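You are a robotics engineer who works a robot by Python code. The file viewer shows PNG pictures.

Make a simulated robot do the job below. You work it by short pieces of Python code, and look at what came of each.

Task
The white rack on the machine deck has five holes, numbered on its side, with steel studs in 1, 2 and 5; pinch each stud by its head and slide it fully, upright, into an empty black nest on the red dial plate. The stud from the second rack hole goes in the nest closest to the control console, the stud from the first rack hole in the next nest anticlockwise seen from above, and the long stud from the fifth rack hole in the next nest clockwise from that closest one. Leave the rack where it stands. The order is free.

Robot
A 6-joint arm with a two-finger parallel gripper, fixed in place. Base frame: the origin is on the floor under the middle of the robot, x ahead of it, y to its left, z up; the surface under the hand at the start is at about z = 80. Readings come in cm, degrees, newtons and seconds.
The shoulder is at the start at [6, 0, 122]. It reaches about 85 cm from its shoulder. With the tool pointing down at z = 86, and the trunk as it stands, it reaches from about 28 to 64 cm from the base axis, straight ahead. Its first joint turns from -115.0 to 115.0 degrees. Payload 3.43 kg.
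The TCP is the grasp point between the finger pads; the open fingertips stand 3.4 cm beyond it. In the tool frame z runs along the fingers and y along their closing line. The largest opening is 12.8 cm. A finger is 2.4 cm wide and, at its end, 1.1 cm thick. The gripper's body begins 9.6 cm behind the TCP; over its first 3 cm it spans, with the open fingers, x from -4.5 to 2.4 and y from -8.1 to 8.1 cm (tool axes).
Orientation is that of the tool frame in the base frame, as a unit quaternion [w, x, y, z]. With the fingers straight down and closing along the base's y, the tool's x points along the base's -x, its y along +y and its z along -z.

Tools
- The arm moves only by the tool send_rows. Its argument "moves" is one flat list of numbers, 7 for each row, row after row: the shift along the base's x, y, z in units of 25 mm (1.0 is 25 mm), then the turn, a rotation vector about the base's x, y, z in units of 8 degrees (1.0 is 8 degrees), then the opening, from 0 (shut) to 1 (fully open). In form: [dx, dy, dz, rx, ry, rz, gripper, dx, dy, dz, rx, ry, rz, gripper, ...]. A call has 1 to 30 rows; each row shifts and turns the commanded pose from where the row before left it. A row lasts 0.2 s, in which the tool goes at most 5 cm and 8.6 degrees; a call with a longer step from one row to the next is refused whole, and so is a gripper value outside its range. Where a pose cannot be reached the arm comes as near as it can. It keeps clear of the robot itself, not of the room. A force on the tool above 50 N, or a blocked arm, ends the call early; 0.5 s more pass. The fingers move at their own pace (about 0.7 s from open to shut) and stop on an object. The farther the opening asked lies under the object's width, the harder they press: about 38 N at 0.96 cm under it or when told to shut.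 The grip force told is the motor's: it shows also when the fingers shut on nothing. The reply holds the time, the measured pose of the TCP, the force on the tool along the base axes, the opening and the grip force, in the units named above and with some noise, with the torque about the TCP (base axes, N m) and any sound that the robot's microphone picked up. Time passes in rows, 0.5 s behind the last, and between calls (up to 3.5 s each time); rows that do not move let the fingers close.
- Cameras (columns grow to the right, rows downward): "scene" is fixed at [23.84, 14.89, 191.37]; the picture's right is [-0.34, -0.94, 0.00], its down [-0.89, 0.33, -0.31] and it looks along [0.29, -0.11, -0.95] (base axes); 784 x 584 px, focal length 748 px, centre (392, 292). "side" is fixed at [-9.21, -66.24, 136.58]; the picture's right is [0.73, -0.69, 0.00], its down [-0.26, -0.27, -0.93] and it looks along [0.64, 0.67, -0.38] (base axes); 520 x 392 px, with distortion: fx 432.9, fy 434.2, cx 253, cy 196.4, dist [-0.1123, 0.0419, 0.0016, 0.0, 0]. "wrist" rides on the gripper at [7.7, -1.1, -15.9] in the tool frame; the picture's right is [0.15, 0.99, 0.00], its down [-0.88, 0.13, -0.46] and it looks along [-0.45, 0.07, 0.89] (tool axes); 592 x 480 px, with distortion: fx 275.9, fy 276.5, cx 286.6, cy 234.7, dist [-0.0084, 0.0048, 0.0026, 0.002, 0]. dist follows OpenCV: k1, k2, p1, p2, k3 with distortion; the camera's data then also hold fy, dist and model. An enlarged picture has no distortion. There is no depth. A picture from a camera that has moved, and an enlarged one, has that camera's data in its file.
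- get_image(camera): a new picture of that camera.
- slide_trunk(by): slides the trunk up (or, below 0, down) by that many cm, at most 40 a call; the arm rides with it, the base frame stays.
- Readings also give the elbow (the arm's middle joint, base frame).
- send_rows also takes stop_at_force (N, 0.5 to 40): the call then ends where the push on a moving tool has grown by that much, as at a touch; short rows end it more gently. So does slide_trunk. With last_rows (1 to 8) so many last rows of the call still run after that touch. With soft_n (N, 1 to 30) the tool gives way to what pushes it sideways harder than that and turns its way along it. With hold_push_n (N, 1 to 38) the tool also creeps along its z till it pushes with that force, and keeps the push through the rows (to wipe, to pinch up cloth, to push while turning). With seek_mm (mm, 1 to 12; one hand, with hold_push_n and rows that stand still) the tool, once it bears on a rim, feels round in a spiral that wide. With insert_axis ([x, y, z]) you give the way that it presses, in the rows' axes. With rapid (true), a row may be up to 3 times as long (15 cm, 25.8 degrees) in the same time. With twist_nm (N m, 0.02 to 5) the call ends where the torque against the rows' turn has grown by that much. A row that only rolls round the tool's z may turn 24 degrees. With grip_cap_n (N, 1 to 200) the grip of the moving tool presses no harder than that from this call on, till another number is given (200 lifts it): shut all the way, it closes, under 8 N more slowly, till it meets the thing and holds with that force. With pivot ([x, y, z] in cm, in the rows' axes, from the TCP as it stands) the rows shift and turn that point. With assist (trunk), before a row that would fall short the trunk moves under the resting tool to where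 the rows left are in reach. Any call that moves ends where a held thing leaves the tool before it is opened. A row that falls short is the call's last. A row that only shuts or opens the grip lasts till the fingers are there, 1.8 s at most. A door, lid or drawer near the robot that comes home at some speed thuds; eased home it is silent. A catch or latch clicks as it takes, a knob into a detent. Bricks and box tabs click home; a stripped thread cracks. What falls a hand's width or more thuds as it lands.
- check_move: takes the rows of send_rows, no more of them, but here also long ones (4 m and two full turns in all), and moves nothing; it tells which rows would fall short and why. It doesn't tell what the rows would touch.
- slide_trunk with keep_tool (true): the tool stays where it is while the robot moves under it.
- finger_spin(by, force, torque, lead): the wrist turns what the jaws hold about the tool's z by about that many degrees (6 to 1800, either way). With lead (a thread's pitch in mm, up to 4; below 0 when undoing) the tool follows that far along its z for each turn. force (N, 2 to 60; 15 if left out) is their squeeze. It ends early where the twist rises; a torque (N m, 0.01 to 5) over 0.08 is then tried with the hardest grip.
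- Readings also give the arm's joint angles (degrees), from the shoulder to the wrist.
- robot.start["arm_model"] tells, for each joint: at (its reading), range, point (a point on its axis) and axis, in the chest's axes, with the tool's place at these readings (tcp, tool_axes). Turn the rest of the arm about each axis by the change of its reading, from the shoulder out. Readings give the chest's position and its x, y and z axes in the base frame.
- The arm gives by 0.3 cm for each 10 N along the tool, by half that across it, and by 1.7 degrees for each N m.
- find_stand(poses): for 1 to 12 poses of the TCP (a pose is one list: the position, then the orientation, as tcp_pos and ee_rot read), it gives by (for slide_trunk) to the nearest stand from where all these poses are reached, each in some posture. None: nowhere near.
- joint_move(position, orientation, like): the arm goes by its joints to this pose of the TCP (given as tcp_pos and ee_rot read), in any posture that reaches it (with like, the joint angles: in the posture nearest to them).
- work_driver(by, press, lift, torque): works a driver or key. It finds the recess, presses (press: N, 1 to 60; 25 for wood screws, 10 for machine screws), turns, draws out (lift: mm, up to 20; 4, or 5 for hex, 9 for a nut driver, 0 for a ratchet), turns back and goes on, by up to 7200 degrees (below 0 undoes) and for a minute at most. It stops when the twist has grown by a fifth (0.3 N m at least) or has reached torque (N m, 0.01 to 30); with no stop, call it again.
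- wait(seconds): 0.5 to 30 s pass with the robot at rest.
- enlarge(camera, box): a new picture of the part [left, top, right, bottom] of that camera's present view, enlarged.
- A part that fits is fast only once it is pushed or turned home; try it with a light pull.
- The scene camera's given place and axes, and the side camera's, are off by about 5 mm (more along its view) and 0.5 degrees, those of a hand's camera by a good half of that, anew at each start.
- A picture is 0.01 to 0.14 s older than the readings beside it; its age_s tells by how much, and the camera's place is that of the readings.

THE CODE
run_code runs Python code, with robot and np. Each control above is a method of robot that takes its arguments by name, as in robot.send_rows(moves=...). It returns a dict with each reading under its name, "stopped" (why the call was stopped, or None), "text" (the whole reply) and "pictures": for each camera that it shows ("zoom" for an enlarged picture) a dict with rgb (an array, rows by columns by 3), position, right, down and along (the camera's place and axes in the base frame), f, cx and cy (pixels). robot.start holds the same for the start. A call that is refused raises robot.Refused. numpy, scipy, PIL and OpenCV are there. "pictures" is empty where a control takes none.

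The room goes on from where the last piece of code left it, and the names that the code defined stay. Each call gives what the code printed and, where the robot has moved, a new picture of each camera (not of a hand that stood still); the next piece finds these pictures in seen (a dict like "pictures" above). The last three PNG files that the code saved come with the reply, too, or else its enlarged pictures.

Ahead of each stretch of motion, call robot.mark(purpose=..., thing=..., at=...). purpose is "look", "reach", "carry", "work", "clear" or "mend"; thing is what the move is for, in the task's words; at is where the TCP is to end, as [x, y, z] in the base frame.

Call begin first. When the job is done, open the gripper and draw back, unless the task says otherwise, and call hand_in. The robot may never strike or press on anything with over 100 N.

Request:
begin()

```text
The code runs in /workdir/runs/start0.
clock: 0.0
tcp_pos: [38.94, -24.85, 122.68]
ee_rot: [0.0, 0.0, 1.0, 0.0]
contact_force: [0.5, -0.3, 0.4]
ft_torque: [0.01, -0.02, -0.05]
width: 12.83
grip_force: 0.0
joint angles: [36.8, 14.7, 0.0, 85.8, 0.0, 79.5, -36.8]
elbow: [14.8, -6.7, 149.92]
trunk travel left (down, up): [-90.0, 9.0]
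chest position: [-0.01, -0.01, 122.05]
chest axes: [[1.0, -0.0002, 0.0], [0.0002, 1.0, 0.0], [0.0, 0.0, 1.0]]
at 0 s; pictures: scene, wrist, side
```

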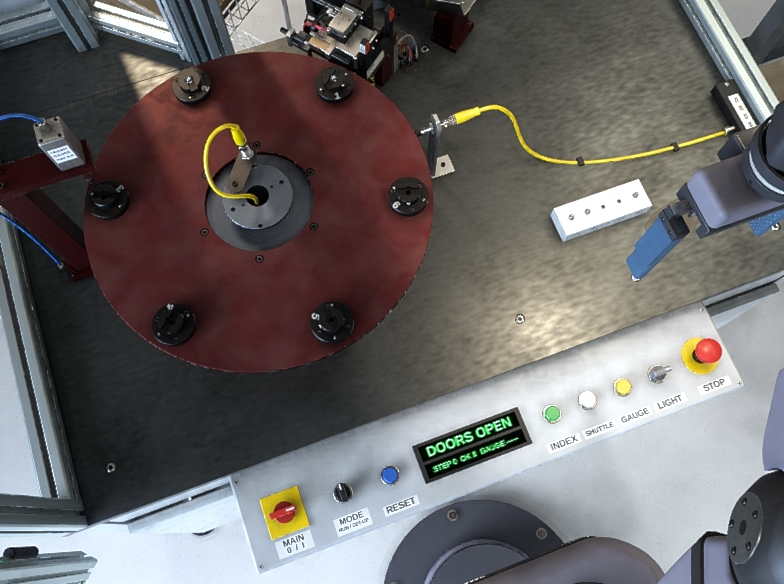

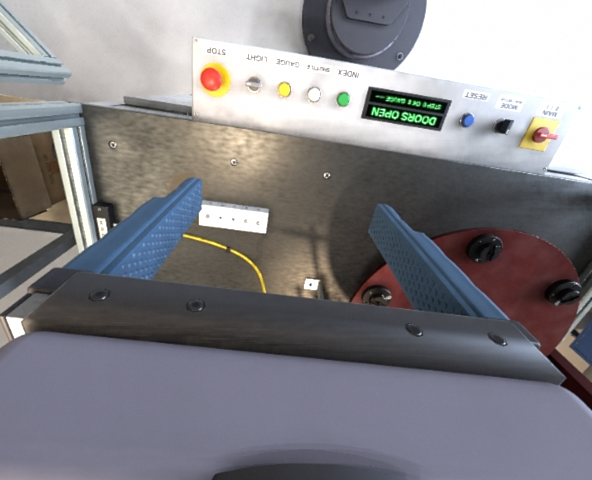

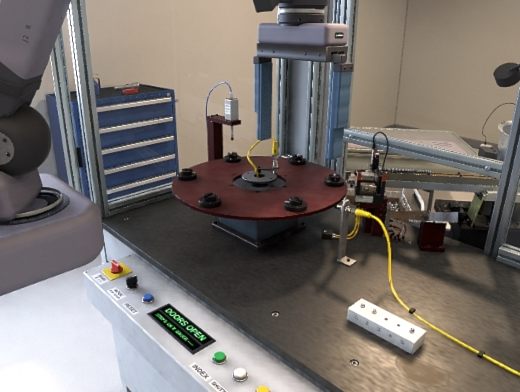

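```python
print(robot.start.keys())
print(robot.start['text'])
print(robot.start['arm_model'])
for k,v in robot.start['pictures'].items():
    print(k,{a:b for a,b in v.items() if a!='rgb'})
z1=robot.enlarge(camera='scene',box=[540,160,670,257])
z2=robot.enlarge(camera='side',box=[335,285,435,360])
z3=robot.enlarge(camera='side',box=[160,135,360,240])
for z in (z1,z2,z3):
    v=z['pictures']['zoom'];print(v['rgb'].shape,{a:b for a,b in v.items() if a!='rgb'})
```

```text
dict_keys(['stopped', 'text', 'clock', 'tcp_pos', 'ee_rot', 'contact_force', 'ft_torque', 'width', 'grip_force', 'joint angles', 'elbow', 'trunk travel left (down, up)', 'chest position', 'chest axes', 'pictures', 'arm_model'])
clock: 0.0
tcp_pos: [38.94, -24.85, 122.68]
ee_rot: [0.0, 0.0, 1.0, 0.0]
contact_force: [0.5, -0.3, 0.4]
ft_torque: [0.01, -0.02, -0.05]
width: 12.83
grip_force: 0.0
joint angles: [36.8, 14.7, 0.0, 85.8, 0.0, 79.5, -36.8]
elbow: [14.8, -6.7, 149.92]
trunk travel left (down, up): [-90.0, 9.0]
chest position: [-0.01, -0.01, 122.05]
chest axes: [[1.0, -0.0002, 0.0], [0.0002, 1.0, 0.0], [0.0, 0.0, 1.0]]
{'at': [36.82, 14.7, 0.0, 85.78, -0.01, 79.52, -36.81], 'range': [[-112.0, 112.0], [-18.0, 155.0], [0.0, 0.0], [2.0, 147.0], [-164.0, 164.0], [-115.0, 115.0], [-172.0, 172.0]], 'point': [[6.0, 0.0, -10.0], [6.0, 0.0, 0.0], [7.81, -1.36, 8.62], [14.74, -6.55, 27.84], [22.89, -12.64, 29.52], [39.1, -24.78, 25.76], [39.1, -24.78, 18.76]], 'axis': [[0.0, 0.0, -1.0], [0.5993, 0.8005, 0.0], [0.0, 0.0, 0.0], [0.5993, 0.8005, 0.0], [0.7872, -0.5893, -0.182], [0.5993, 0.8005, -0.0001], [-0.0001, -0.0001, -1.0]], 'slides': [False, False, False, False, False, False, False], 'tcp': [39.1, -24.78, 0.66], 'tool_axes': [[-1.0, 0.0001, 0.0001], [0.0001, 1.0, -0.0001], [-0.0001, -0.0001, -1.0]]}
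scene {'position': array([ 23.84,  14.89, 191.37]), 'right': array([-0.3435, -0.9392,  0.    ]), 'down': array([-0.8928,  0.3266, -0.3101]), 'along': array([ 0.2913, -0.1065, -0.9507]), 'f': 747.8, 'cx': 392.0, 'cy': 292.0, 'age_s': 0.072}
wrist {'position': array([ 31.35, -25.82, 138.6 ]), 'right': array([-1.456e-01,  9.894e-01, -4.000e-04]), 'down': array([0.8799, 0.1296, 0.4571]), 'along': array([ 0.4523,  0.0661, -0.8894]), 'f': 275.9, 'cx': 286.6, 'cy': 234.7, 'fy': 276.5, 'dist': array([-0.0084,  0.0048,  0.0026,  0.002 ,  0.    ]), 'model': 'radial', 'age_s': 0.05}
side {'position': array([ -9.21, -66.24, 136.58]), 'right': array([ 0.7273, -0.6863,  0.    ]), 'down': array([-0.2575, -0.2729, -0.927 ]), 'along': array([ 0.6362,  0.6742, -0.3752]), 'f': 432.9, 'cx': 253.0, 'cy': 196.4, 'fy': 434.2, 'dist': array([-0.1123,  0.0419,  0.0016,  0.    ,  0.    ]), 'model': 'radial', 'age_s': 0.06}
(584, 784, 3) {'position': array([ 23.84,  14.89, 191.37]), 'right': array([-0.3435, -0.9392,  0.    ]), 'down': array([-0.8928,  0.3266, -0.3101]), 'along': array([ 0.2913, -0.1065, -0.9507]), 'f': 4502.5, 'cx': -890.4, 'cy': 794.7, 'age_s': 0.072}
(392, 520, 3) {'position': array([ -9.21, -66.24, 136.58]), 'right': array([ 0.7273, -0.6863,  0.    ]), 'down': array([-0.2575, -0.2729, -0.927 ]), 'along': array([ 0.6362,  0.6742, -0.3752]), 'f': 2135.8, 'cx': -407.8, 'cy': -438.8, 'age_s': 0.06}
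(392, 520, 3) {'position': array([ -9.21, -66.24, 136.58]), 'right': array([ 0.7273, -0.6863,  0.    ]), 'down': array([-0.2575, -0.2729, -0.927 ]), 'along': array([ 0.6362,  0.6742, -0.3752]), 'f': 1115.8, 'cx': 241.4, 'cy': 219.1, 'age_s': 0.06}
at 0 s; pictures: 002_zoom.png, 003_zoom.png, 004_zoom.png
```

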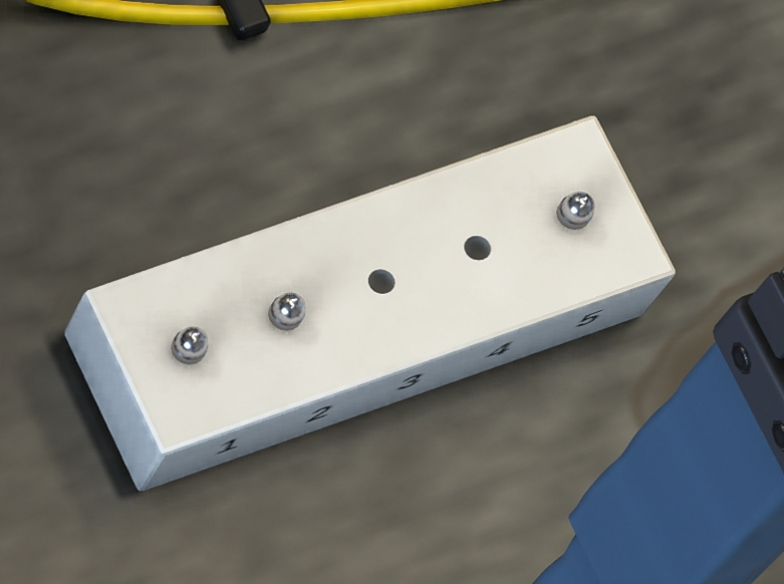

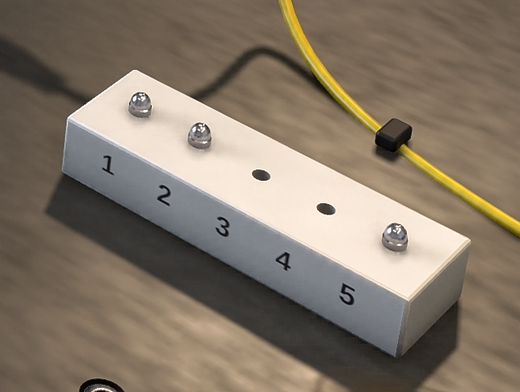

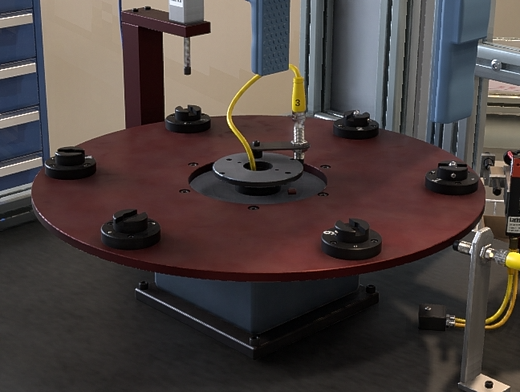

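```python
from PIL import Image
import cv2
Z={}
def zoom(name,cam,box):
    z=robot.enlarge(camera=cam,box=box)['pictures']['zoom']; Z[name]=z; return z
Z['rack_scene']=z1['pictures']['zoom'];Z['rack_side']=z2['pictures']['zoom']
nests={'A':(331,322),'B':(408,196),'C':(335,85),'D':(192,85),'E':(109,200),'F':(174,324)}
ims=[]
for n,(u,v) in nests.items():
    z=zoom('n'+n,'scene',[u-65,v-48,u+65,v+49])
    im=z['rgb'][292-190:292+190,392-190:392+190].astype(float)
    im=(255*(im/255)**0.6).astype(np.uint8).copy()
    cv2.putText(im,n,(10,30),0,1,(255,255,0),2)
    ims.append(im)
Image.fromarray(np.vstack([np.hstack(ims[:3]),np.hstack(ims[3:])])).save('nests.png')
```

```text
at 0 s; pictures: nests.png
```

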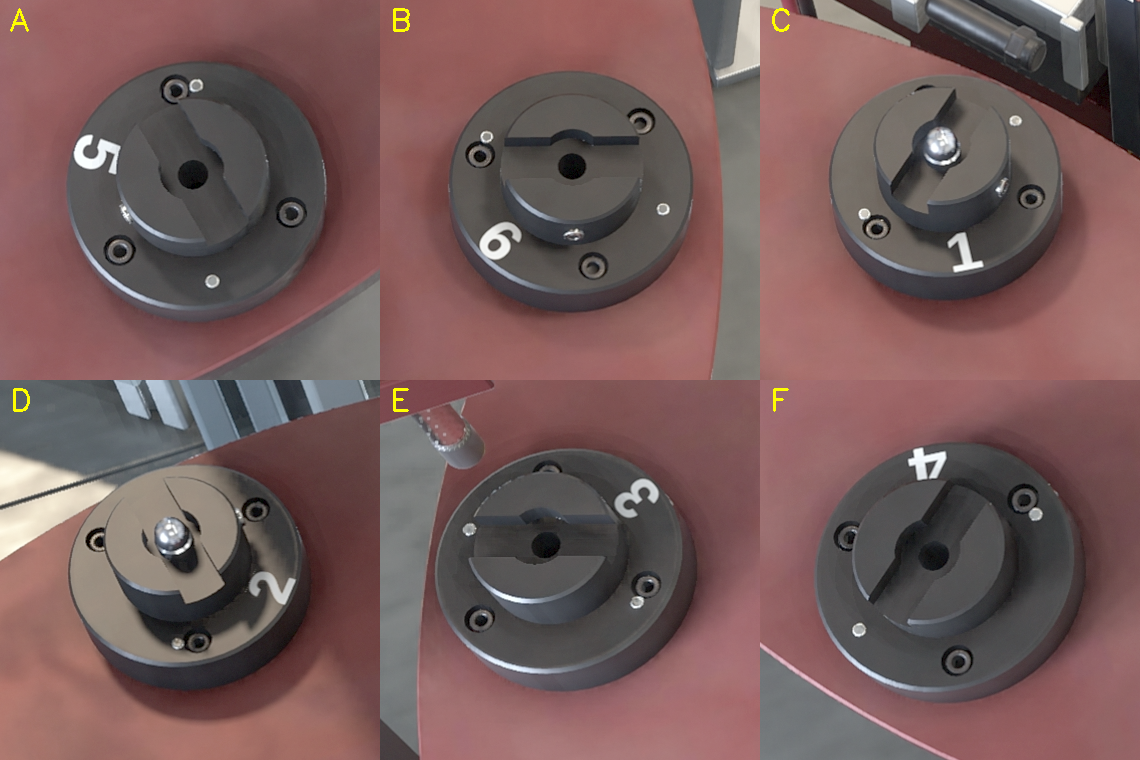

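```python
def gam(im,g=0.6): return (255*(im.astype(float)/255)**g).astype(np.uint8).copy()
sn={'A':(296,204),'B':(334,180),'C':(297,159),'D':(232,157),'E':(187,174),'F':(210,200)}
ims=[]
for n,(u,v) in sn.items():
    z=zoom('s'+n,'side',[u-40,v-30,u+40,v+30])
    im=gam(z['rgb'][196-100:196+100,260-130:260+130]); im=cv2.resize(im,None,fx=2,fy=2,interpolation=cv2.INTER_CUBIC)
    cv2.putText(im,n,(10,30),0,1,(255,255,0),2)
    ims.append(im)
Image.fromarray(np.vstack([np.hstack(ims[:3]),np.hstack(ims[3:])])).save('nests_side.png')
z=zoom('rack_side2','side',[345,290,430,354])
Image.fromarray(cv2.resize(z['rgb'],None,fx=2.5,fy=2.5,interpolation=cv2.INTER_CUBIC)).save('rs.png')
Image.fromarray(cv2.resize(Z['rack_scene']['rgb'],None,fx=2,fy=2,interpolation=cv2.INTER_CUBIC)).save('rsc.png')
```

```text
at 0 s; pictures: nests_side.png, rs.png, rsc.png
```

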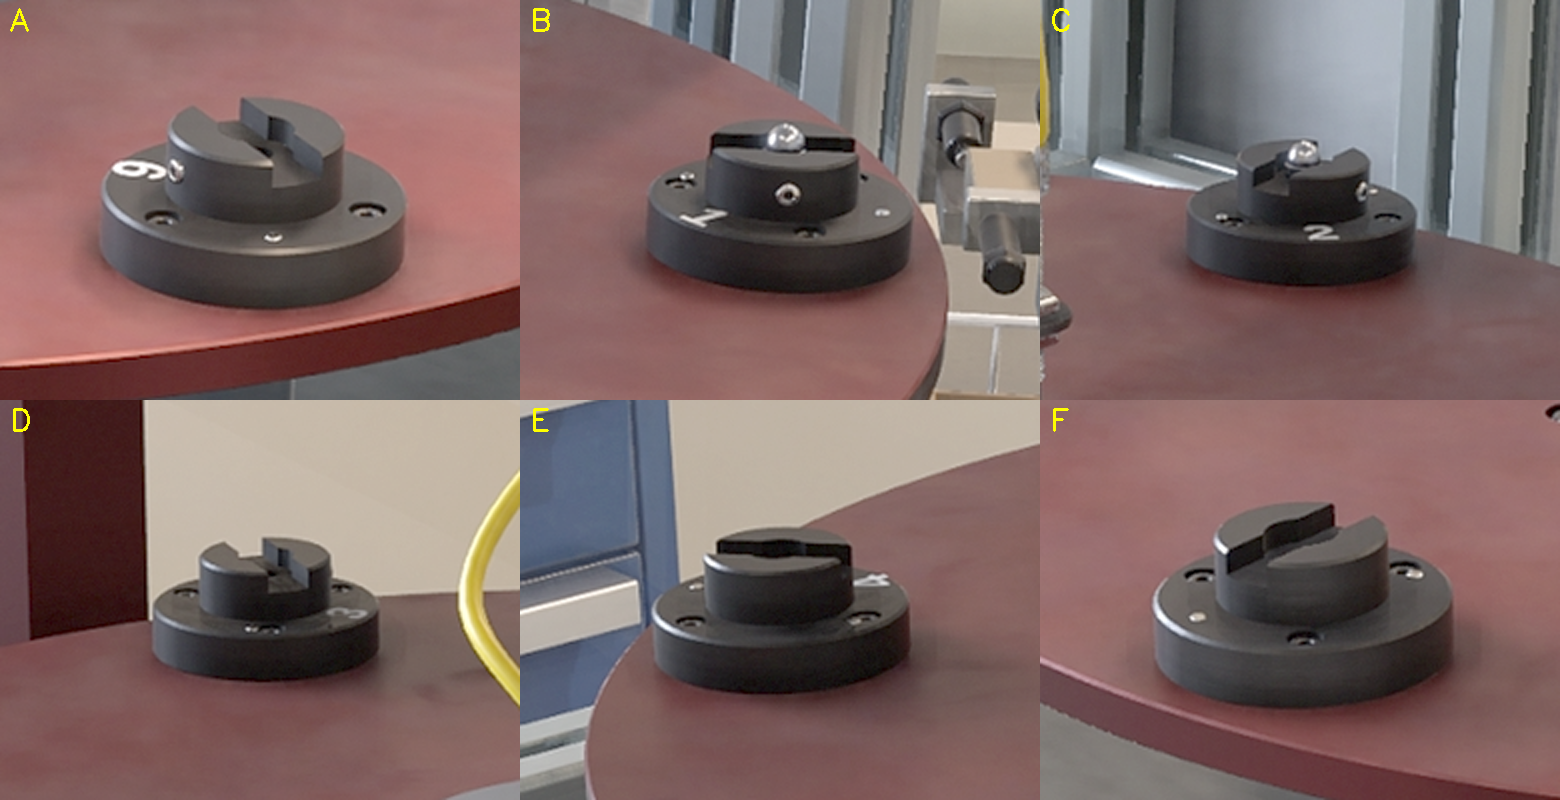

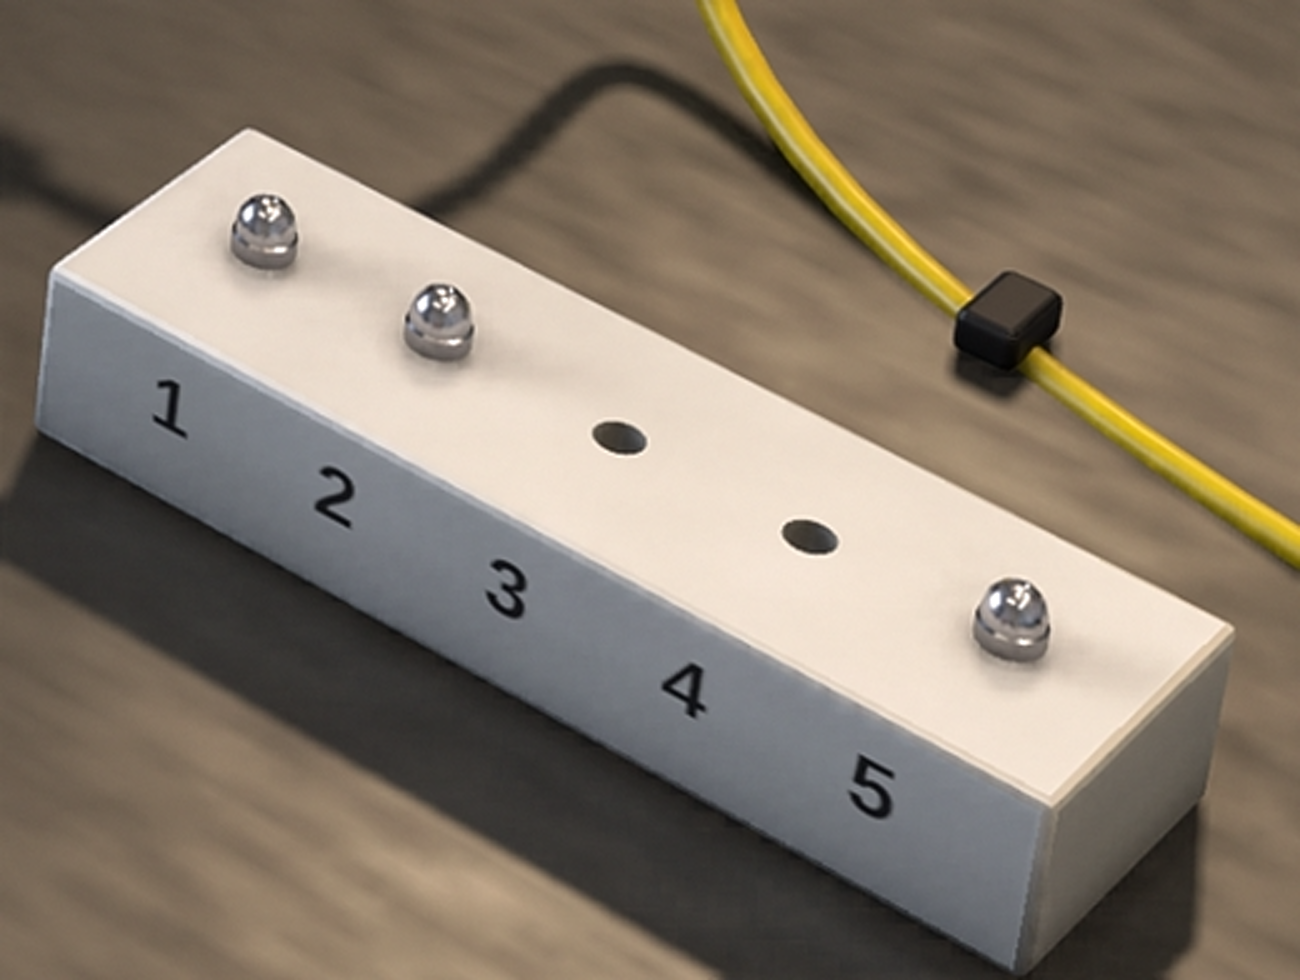

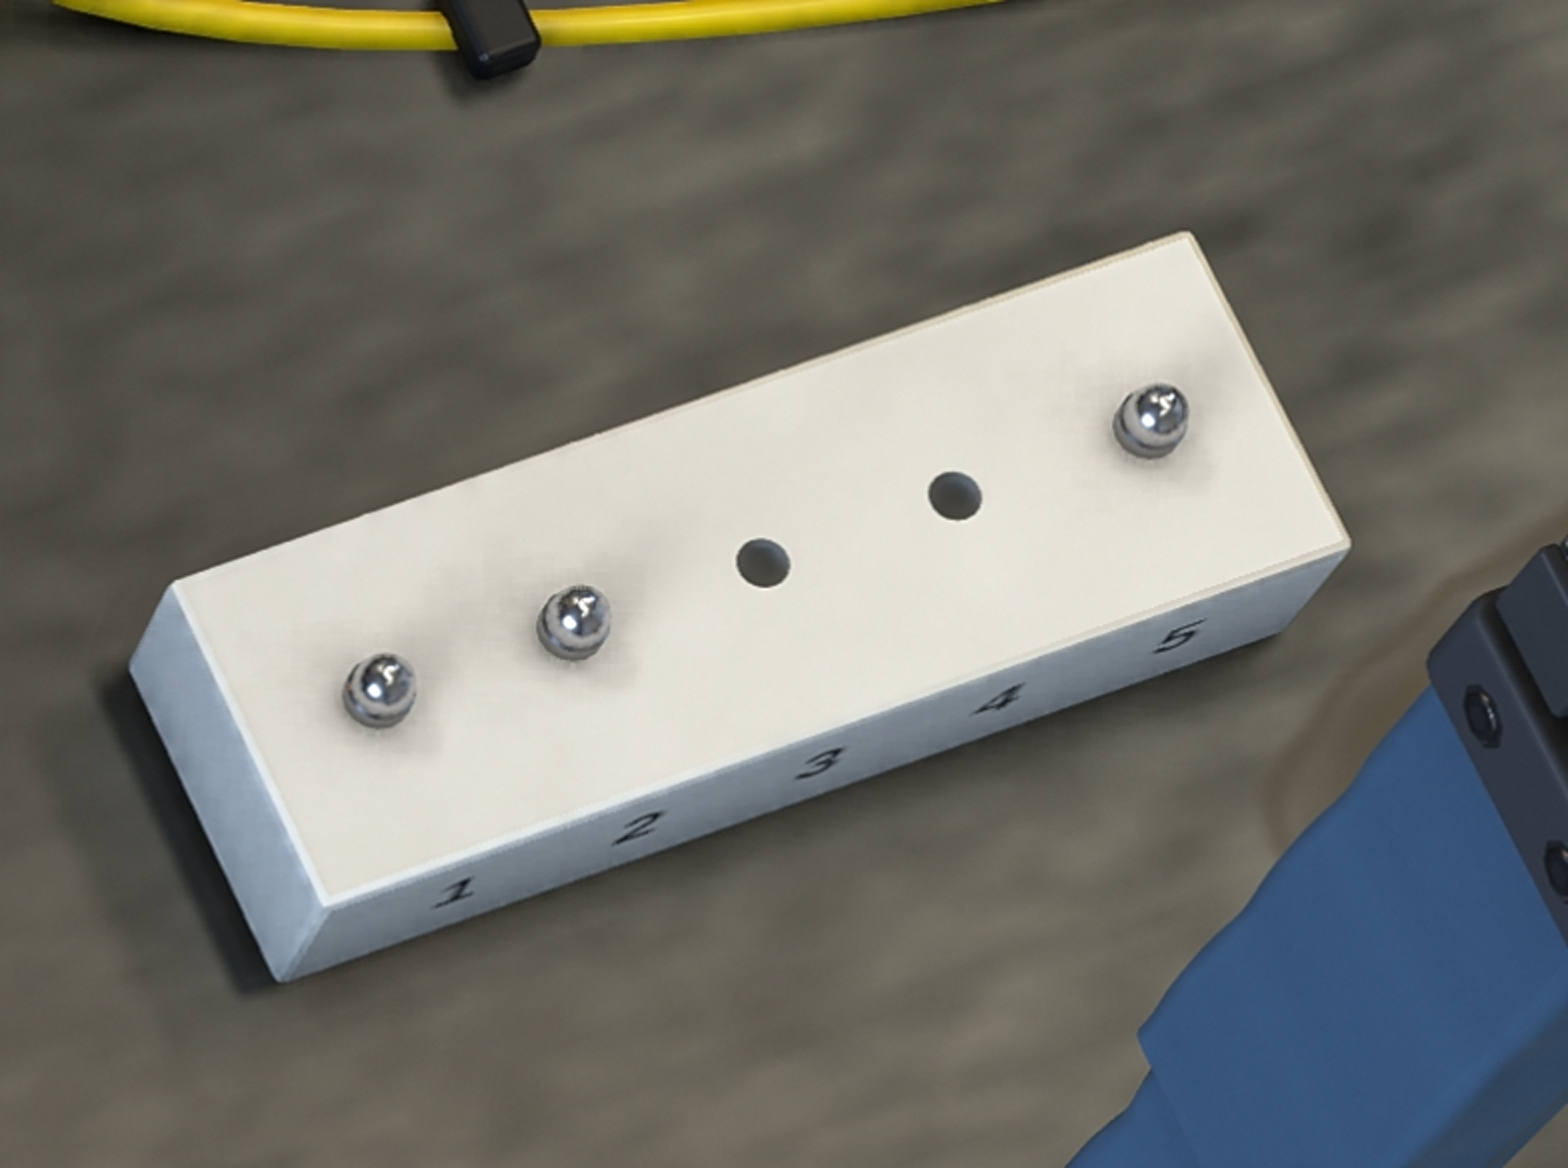

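```python
def ray(c,u,v):
    if 'dist' in c and c.get('dist') is not None:
        K=np.array([[c['f'],0,c['cx']],[0,c['fy'],c['cy']],[0,0,1]])
        x,y=cv2.undistortPoints(np.array([[[u,v]]],float),K,np.array(c['dist']))[0,0]
    else: x,y=(u-c['cx'])/c['f'],(v-c['cy'])/c['f']
    d=c['right']*x+c['down']*y+c['along']; return np.array(c['position'],float),d/np.linalg.norm(d)
def proj(c,P):
    d=np.array(P,float)-c['position']; p=np.array([d@c['right'],d@c['down'],d@c['along']])
    if 'dist' in c and c.get('dist') is not None:
        K=np.array([[c['f'],0,c['cx']],[0,c['fy'],c['cy']],[0,0,1]])
        return cv2.projectPoints(p[None],np.zeros(3),np.zeros(3),K,np.array(c['dist']))[0][0,0]
    return np.array([c['cx']+c['f']*p[0]/p[2],c['cy']+c['f']*p[1]/p[2]])
def tri(*rs):
    A=np.zeros((3,3));b=np.zeros(3)
    for o,d in rs:
        M=np.eye(3)-np.outer(d,d);A+=M;b+=M@o
    P=np.linalg.solve(A,b)
    return P,[round(float(np.linalg.norm(np.cross(P-o,d))),3) for o,d in rs]
def onz(c,u,v,z):
    o,d=ray(c,u,v);return o+d*(z-o[2])/d[2]
np.set_printoptions(precision=3,suppress=True)
sc=Z['rack_scene'];sd=Z['rack_side2']
pairs={'h3':((763,563),(620,438)),'h4':((955,495),(810,537)),'c_fl':((326,905),(52,272)),'c_bl':((175,582),(248,128)),'c_br':((1189,232),(1234,628)),'c_fr':((1350,545),(1053,808)),'b_fl':((281,981),(37,430)),'b_fr':((1278,632),(1022,975)),
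'ball1':((384,682),(266,222)),'ball2':((579,614),(441,312)),'ball5':((1160,411),(1012,608))}
for k,(a,b) in pairs.items():
    print(k,*tri(ray(sc,a[0]/2,a[1]/2),ray(sd,b[0]/2.5,b[1]/2.5)))
# nests: hole centre in scene, top centre in the side
hs={'A':(193,174),'B':(572-380,166),'C':(941-760,146),'D':(172,535-380),'E':(545-380,545-380),'F':(934-760,556-380)}
ss={'B':('A',(257,152)),'C':('B',(786-520,140)),'D':('C',(1303-1040,155)),'E':('D',(265,573-400)),'F':('E',(778-520,562-400)),'A':('F',(1301-1040,556-400))}
for k in hs:
    s,(u,v)=ss[k]
    print(k,*tri(ray(Z['n'+k],hs[k][0]+202,hs[k][1]+102),ray(Z['s'+s],u/2+130,v/2+96)))
z=zoom('w0rack','wrist',[185,170,283,250])
z=zoom('w0A','wrist',[436,208,534,288])
z=zoom('w0B','wrist',[328,255,426,335])
```

```text
h3 [ 58.962 -33.788  81.657] [0.44, 0.44]
h4 [ 58.992 -36.617  81.633] [0.443, 0.443]
c_fl [ 56.425 -26.3    81.661] [0.485, 0.485]
c_bl [ 61.339 -26.299  81.715] [0.474, 0.474]
c_br [ 61.49  -41.311  81.523] [0.422, 0.422]
c_fr [ 56.583 -41.314  81.493] [0.43, 0.43]
b_fl [ 56.442 -26.316  78.914] [0.496, 0.496]
b_fr [ 56.605 -41.267  78.739] [0.397, 0.397]
ball1 [ 58.918 -28.12   82.224] [0.455, 0.455]
ball2 [ 58.94  -30.948  82.205] [0.449, 0.449]
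ball5 [ 58.987 -39.439  82.16 ] [0.458, 0.458]
A [51.688 13.293 96.329] [0.428, 0.428]
B [65.623 -2.704 96.23 ] [0.37, 0.37]
C [86.497  1.222 96.713] [0.32, 0.32]
D [93.469 21.199 96.726] [0.362, 0.362]
E [79.593 37.233 96.236] [0.372, 0.372]
F [58.599 33.147 96.555] [0.373, 0.373]
at 0 s; pictures: 018_zoom.png, 019_zoom.png, 020_zoom.png
```

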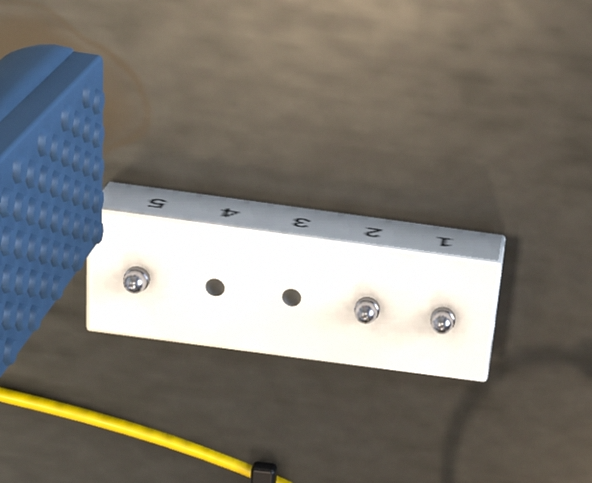

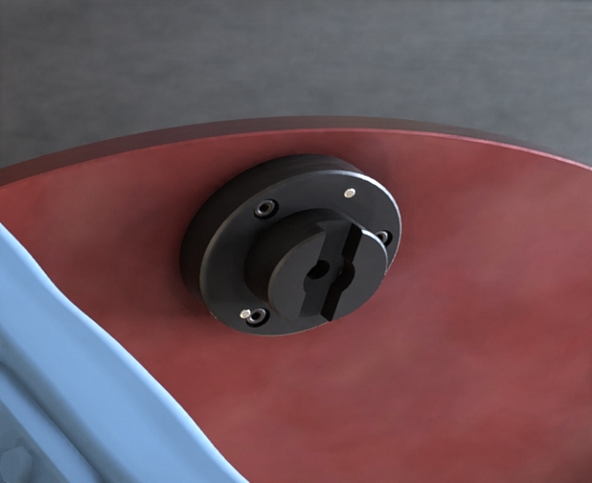

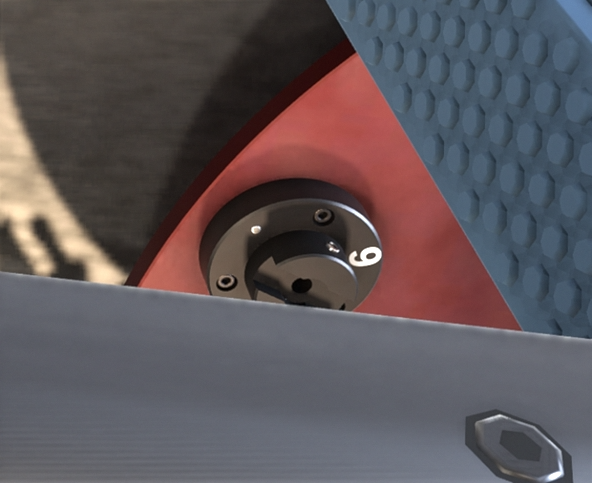

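```python
from scipy.spatial.transform import Rotation as Rot
def Rq(q): return Rot.from_quat([q[1],q[2],q[3],q[0]]).as_matrix()
S=robot.start; P0=np.array(S['tcp_pos']);R0=Rq(S['ee_rot'])
for cam in ['scene','side','wrist']:
    for sy in (1,-1):
        print(cam,sy,[proj(S['pictures'][cam],P0+R0@np.array([sx*1.2,sy*6.41,3.4])) for sx in (1,-1)])
a=zoom('f_sc','scene',[585,210,715,307])
b=zoom('f_sd1','side',[225,95,310,159])
c=zoom('f_sd2','side',[295,115,380,179])
d=zoom('f_w1','wrist',[140,150,238,230])
e=zoom('f_w2','wrist',[340,180,438,260])
Image.fromarray(np.hstack([cv2.resize(gam(b['rgb'],.8),None,fx=1.5,fy=1.5),cv2.resize(gam(c['rgb'],.8),None,fx=1.5,fy=1.5)])).save('f_side.png')
Image.fromarray(np.hstack([d['rgb'],e['rgb']])).save('f_w.png')
Image.fromarray(a['rgb']).save('f_sc.png')
```

```text
scene 1 [array([652.569, 282.763]), array([642.174, 261.993])]
scene -1 [array([764.158, 242.526]), array([752.947, 222.478])]
side 1 [array([261.447, 138.962]), array([272.007, 136.42 ])]
side -1 [array([325.903, 156.053]), array([336.235, 152.767])]
wrist 1 [array([372.242, 204.497]), array([363.53 , 232.962])]
wrist -1 [array([198.739, 180.097]), array([198.62 , 210.888])]
at 0 s; pictures: f_side.png, f_w.png, f_sc.png
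```

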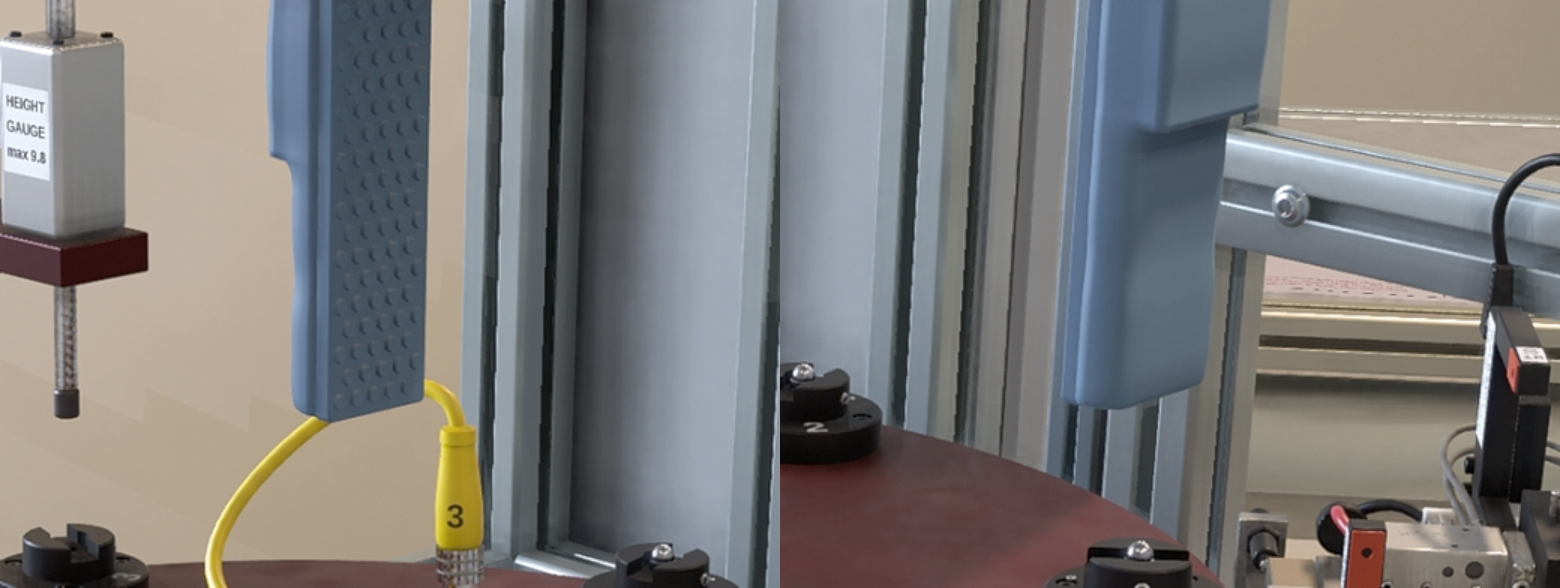

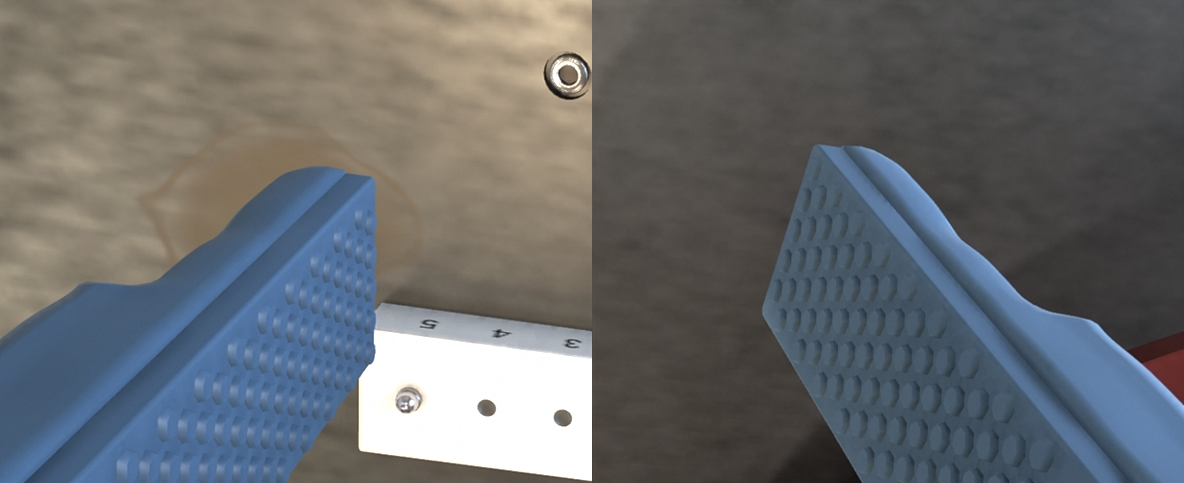

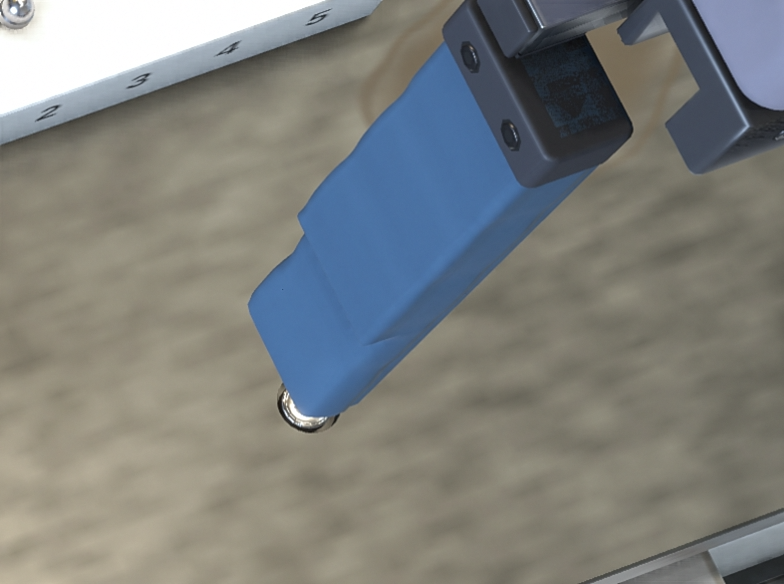

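```python
def zoom_at(name,cam,u,v,mag=6):
    W,H={'scene':(784,584),'side':(520,392),'wrist':(592,480)}[cam]
    w,h=W/mag,H/mag
    l=min(max(u-w/2,0),W-w);t=min(max(v-h/2,0),H-h)
    return zoom(name,cam,[int(round(l)),int(round(t)),int(round(l+w)),int(round(t+h))])
def crop_at(z,c,u,v,r=50,s=3,g=0.8):
    o,d=ray(c,u,v); p=proj(z,o+d*100)
    x0,y0=int(round(p[0]))-r,int(round(p[1]))-r
    im=cv2.copyMakeBorder(z['rgb'],200,200,200,200,cv2.BORDER_CONSTANT)[y0+200:y0+200+2*r,x0+200:x0+200+2*r]
    return gam(cv2.resize(im,None,fx=s,fy=s,interpolation=cv2.INTER_CUBIC),g),(x0,y0,s)
L={'scr1':{'scene':(520,319),'side':(276,314),'wrist':(327,175)},
   'scr2':{'side':(354,363),'wrist':(234,162)},
   'scr3':{'scene':(111,467),'side':(126,219)},
   'green':{'scene':(552,413),'side':(220,356),'wrist':(344,100)},
   'blue':{'scene':(390,475),'side':(147,297),'wrist':(467,120)},
   'plate':{'scene':(443,165),'side':(347,261),'wrist':(312,284)},
   'nF':{'scene':(174,324),'wrist':(565,292)}}
tiles=[];TI={}
for k,o in L.items():
    for cam,(u,v) in o.items():
        z=zoom_at(k+cam,cam,u,v)
        im,off=crop_at(z,S['pictures'][cam],u,v)
        cv2.putText(im,k+' '+cam,(5,18),0,.6,(255,255,0),2)
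        TI[(k,cam)]=(len(tiles),off);tiles.append(im)
while len(tiles)%5: tiles.append(np.zeros_like(tiles[0]))
Image.fromarray(np.vstack([np.hstack(tiles[i:i+5]) for i in range(0,len(tiles),5)])).save('lm.png')
Image.fromarray(cv2.resize(Z['w0rack']['rgb'],None,fx=2,fy=2,interpolation=cv2.INTER_CUBIC)).save('w0rack.png')
print(TI)
```

```text
{('scr1', 'scene'): (0, (342, 242, 3)), ('scr1', 'side'): (1, (209, 144, 3)), ('scr1', 'wrist'): (2, (246, 192, 3)), ('scr2', 'side'): (3, (207, 163, 3)), ('scr2', 'wrist'): (4, (247, 192, 3)), ('scr3', 'scene'): (5, (342, 242, 3)), ('scr3', 'side'): (6, (213, 145, 3)), ('green', 'scene'): (7, (342, 242, 3)), ('green', 'side'): (8, (212, 143, 3)), ('green', 'wrist'): (9, (246, 192, 3)), ('blue', 'scene'): (10, (342, 242, 3)), ('blue', 'side'): (11, (213, 143, 3)), ('blue', 'wrist'): (12, (246, 191, 3)), ('plate', 'scene'): (13, (342, 242, 3)), ('plate', 'side'): (14, (207, 144, 3)), ('plate', 'wrist'): (15, (246, 191, 3)), ('nF', 'scene'): (16, (342, 242, 3)), ('nF', 'wrist'): (17, (381, 191, 3))}
at 0 s; pictures: lm.png, w0rack.png
```

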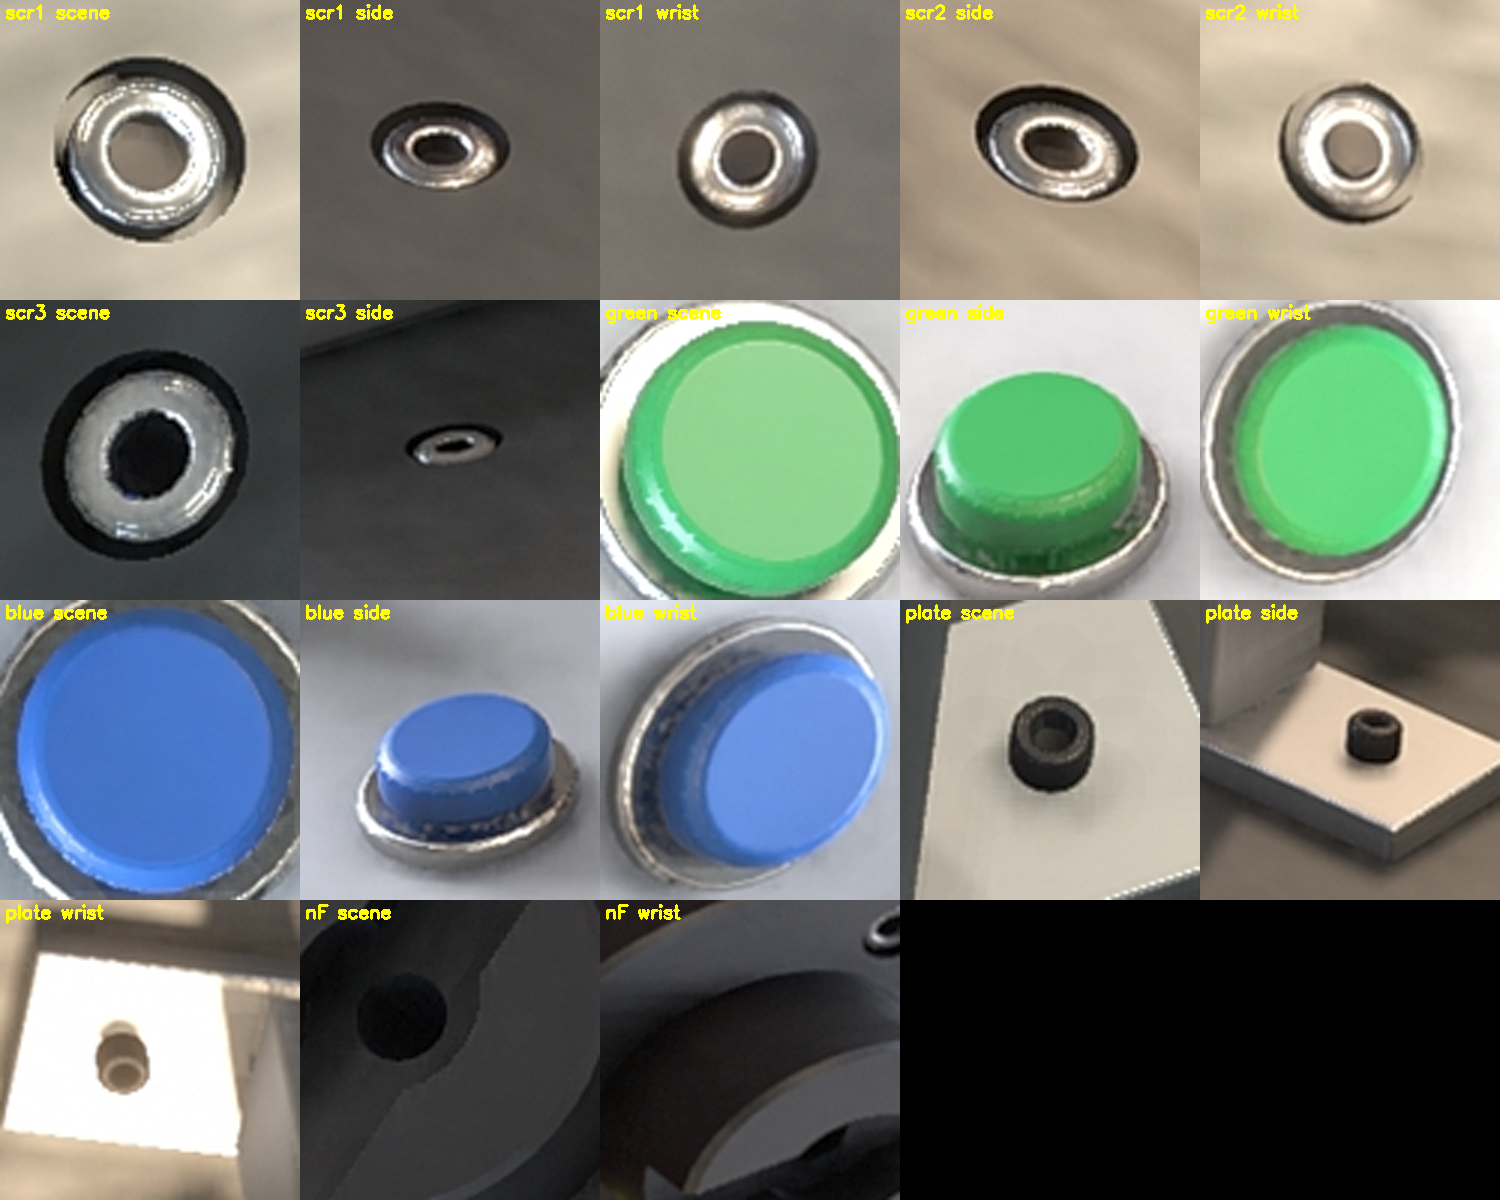

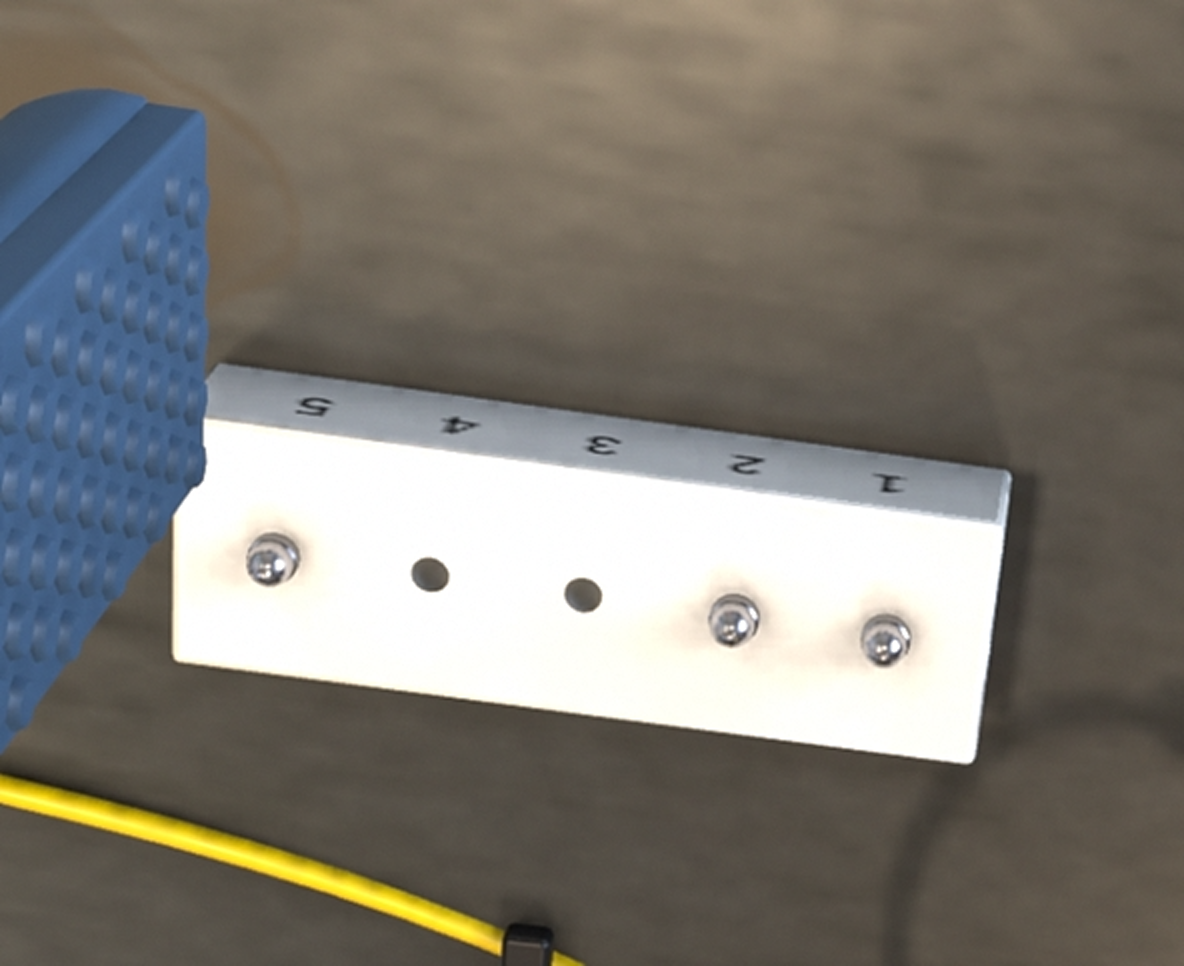

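```python
for k in ['w0rack','w0A','w0B','f_w1','scr1wrist']:
    print(k,Z[k]['position'],Z[k]['right'],Z[k]['along'],Z[k]['f'])
r=robot.get_image(camera='wrist');print(r['text'],r.keys())
from scipy.optimize import least_squares
OBS=[]  # (cam,posekey,camdict,u,v,pt,sig)
def add(cam,pk,c,u,v,pt,sig=1.0): OBS.append((cam,pk,{k:c[k] for k in c if k!='rgb'},u,v,pt,sig))
for k,(a,b) in pairs.items():
    sg=1 if k[0]=='h' else 2
    add('scene',None,sc,a[0]/2,a[1]/2,k,sg);add('side',None,sd,b[0]/2.5,b[1]/2.5,k,sg)
for k,p in {'h3':(583,595),'h4':(430,574),'c_fl':(999,524),'c_bl':(973,765),'c_br':(173,660),'b_fl':(1011,469),'b_fr':(219,363),'ball1':(885,645),'ball2':(733,625),'ball5':(270,565)}.items():
    add('wrist',0,Z['w0rack'],p[0]/2,p[1]/2,k,1 if k[0]=='h' else 2)
lm={('scr1','scene'):(150,150),('scr1','side'):(441,146),('scr1','wrist'):(748,158),('scr2','side'):(1056,144),('scr2','wrist'):(1352,153),('scr3','scene'):(146,454),('scr3','side'):(454,445),
('green','scene'):(772,451),('green','side'):(1038,429),('green','wrist'):(1345,443),('blue','scene'):(158,744),('blue','side'):(465,733),('blue','wrist'):(792,763),('plate','scene'):(1052,724),('plate','side'):(1374,721),('plate','wrist'):(124,1074)}
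for (k,cam),(u,v) in lm.items():
    i,(x0,y0,s)=TI[(k,cam)]
    add(cam,0 if cam=='wrist' else None,Z[k+cam],x0+(u-300*(i%5))/s,y0+(v-300*(i//5))/s,k,1.2)
for k in 'ABCDEF':
    add('scene',None,Z['n'+k],hs[k][0]+202,hs[k][1]+102,'n'+k,1)
    s,(u,v)=ss[k]
    if k in 'BCD': add('side',None,Z['s'+s],u/2+130,v/2+96,'n'+k,1.5)
add('wrist',0,Z['w0A'],318,270,'nA',1.5);add('wrist',0,Z['w0B'],301,286,'nB',1.5)
# dowel pins on the nests
add('scene',None,Z['nA'],212+202,281+102,'pA',1);add('side',None,Z['sF'],(1197-1040)/2+130,(617-400)/2+96,'pA',1);add('wrist',0,Z['w0A'],349.5,192.5,'pA',1)
add('scene',None,Z['nB'],663-380+202,209+102,'pB',1);add('side',None,Z['sA'],273/2+130,236/2+96,'pB',1);add('wrist',0,Z['w0B'],256,230,'pB',1)
add('scene',None,Z['nF'],859-760+202,630-380+102,'pF',1);add('side',None,Z['sE'],(695-520)/2+130,(586-400)/2+96,'pF',1.5)
# finger pad corners (tool frame points): name -> (sx,sy)
TP={'t++':(1,1),'t-+':(-1,1),'t+-':(1,-1),'t--':(-1,-1)}
add('wrist',0,Z['f_w1'],374,178,'t+-',2);add('wrist',0,Z['f_w1'],374,362,'t--',3)
add('wrist',0,Z['f_w2'],817-592,145,'t++',2);add('wrist',0,Z['f_w2'],762-592,313,'t-+',3)
add('side',0,Z['f_sd1'],330/1.5,421/1.5,'t++',2);add('side',0,Z['f_sd1'],423/1.5,401/1.5,'t-+',2)
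add('side',0,Z['f_sd2'],(1064-780)/1.5,399/1.5,'t+-',2)
add('scene',0,Z['f_sc'],359,403,'t++',3)
POSE={0:(np.array(Z['w0rack']['position']),np.array([Z['w0rack'][k] for k in ('right','down','along')]).T)}
Rct=R0.T@POSE[0][1]; print(Rct, R0.T@(POSE[0][0]-P0))
```

```text
w0rack [ 31.35 -25.82 138.6 ] [-0.146  0.989 -0.   ] [ 0.452  0.066 -0.889] 1657.8
w0A [ 31.35 -25.82 138.6 ] [-0.146  0.989 -0.   ] [ 0.452  0.066 -0.889] 1662.3
w0B [ 31.35 -25.82 138.6 ] [-0.146  0.989 -0.   ] [ 0.452  0.066 -0.889] 1667.7
f_w1 [ 31.35 -25.82 138.6 ] [-0.146  0.989 -0.   ] [ 0.452  0.066 -0.889] 1648.0
scr1wrist [ 31.35 -25.82 138.6 ] [-0.146  0.989 -0.   ] [ 0.452  0.066 -0.889] 1660.7
taken dict_keys(['stopped', 'text', 'taken', 'pictures'])
[[ 0.146 -0.88  -0.452]
 [ 0.989  0.13   0.066]
 [ 0.    -0.457  0.889]] [  7.59  -0.97 -15.92]
at 0 s; pictures: none, as the robot has not moved
```

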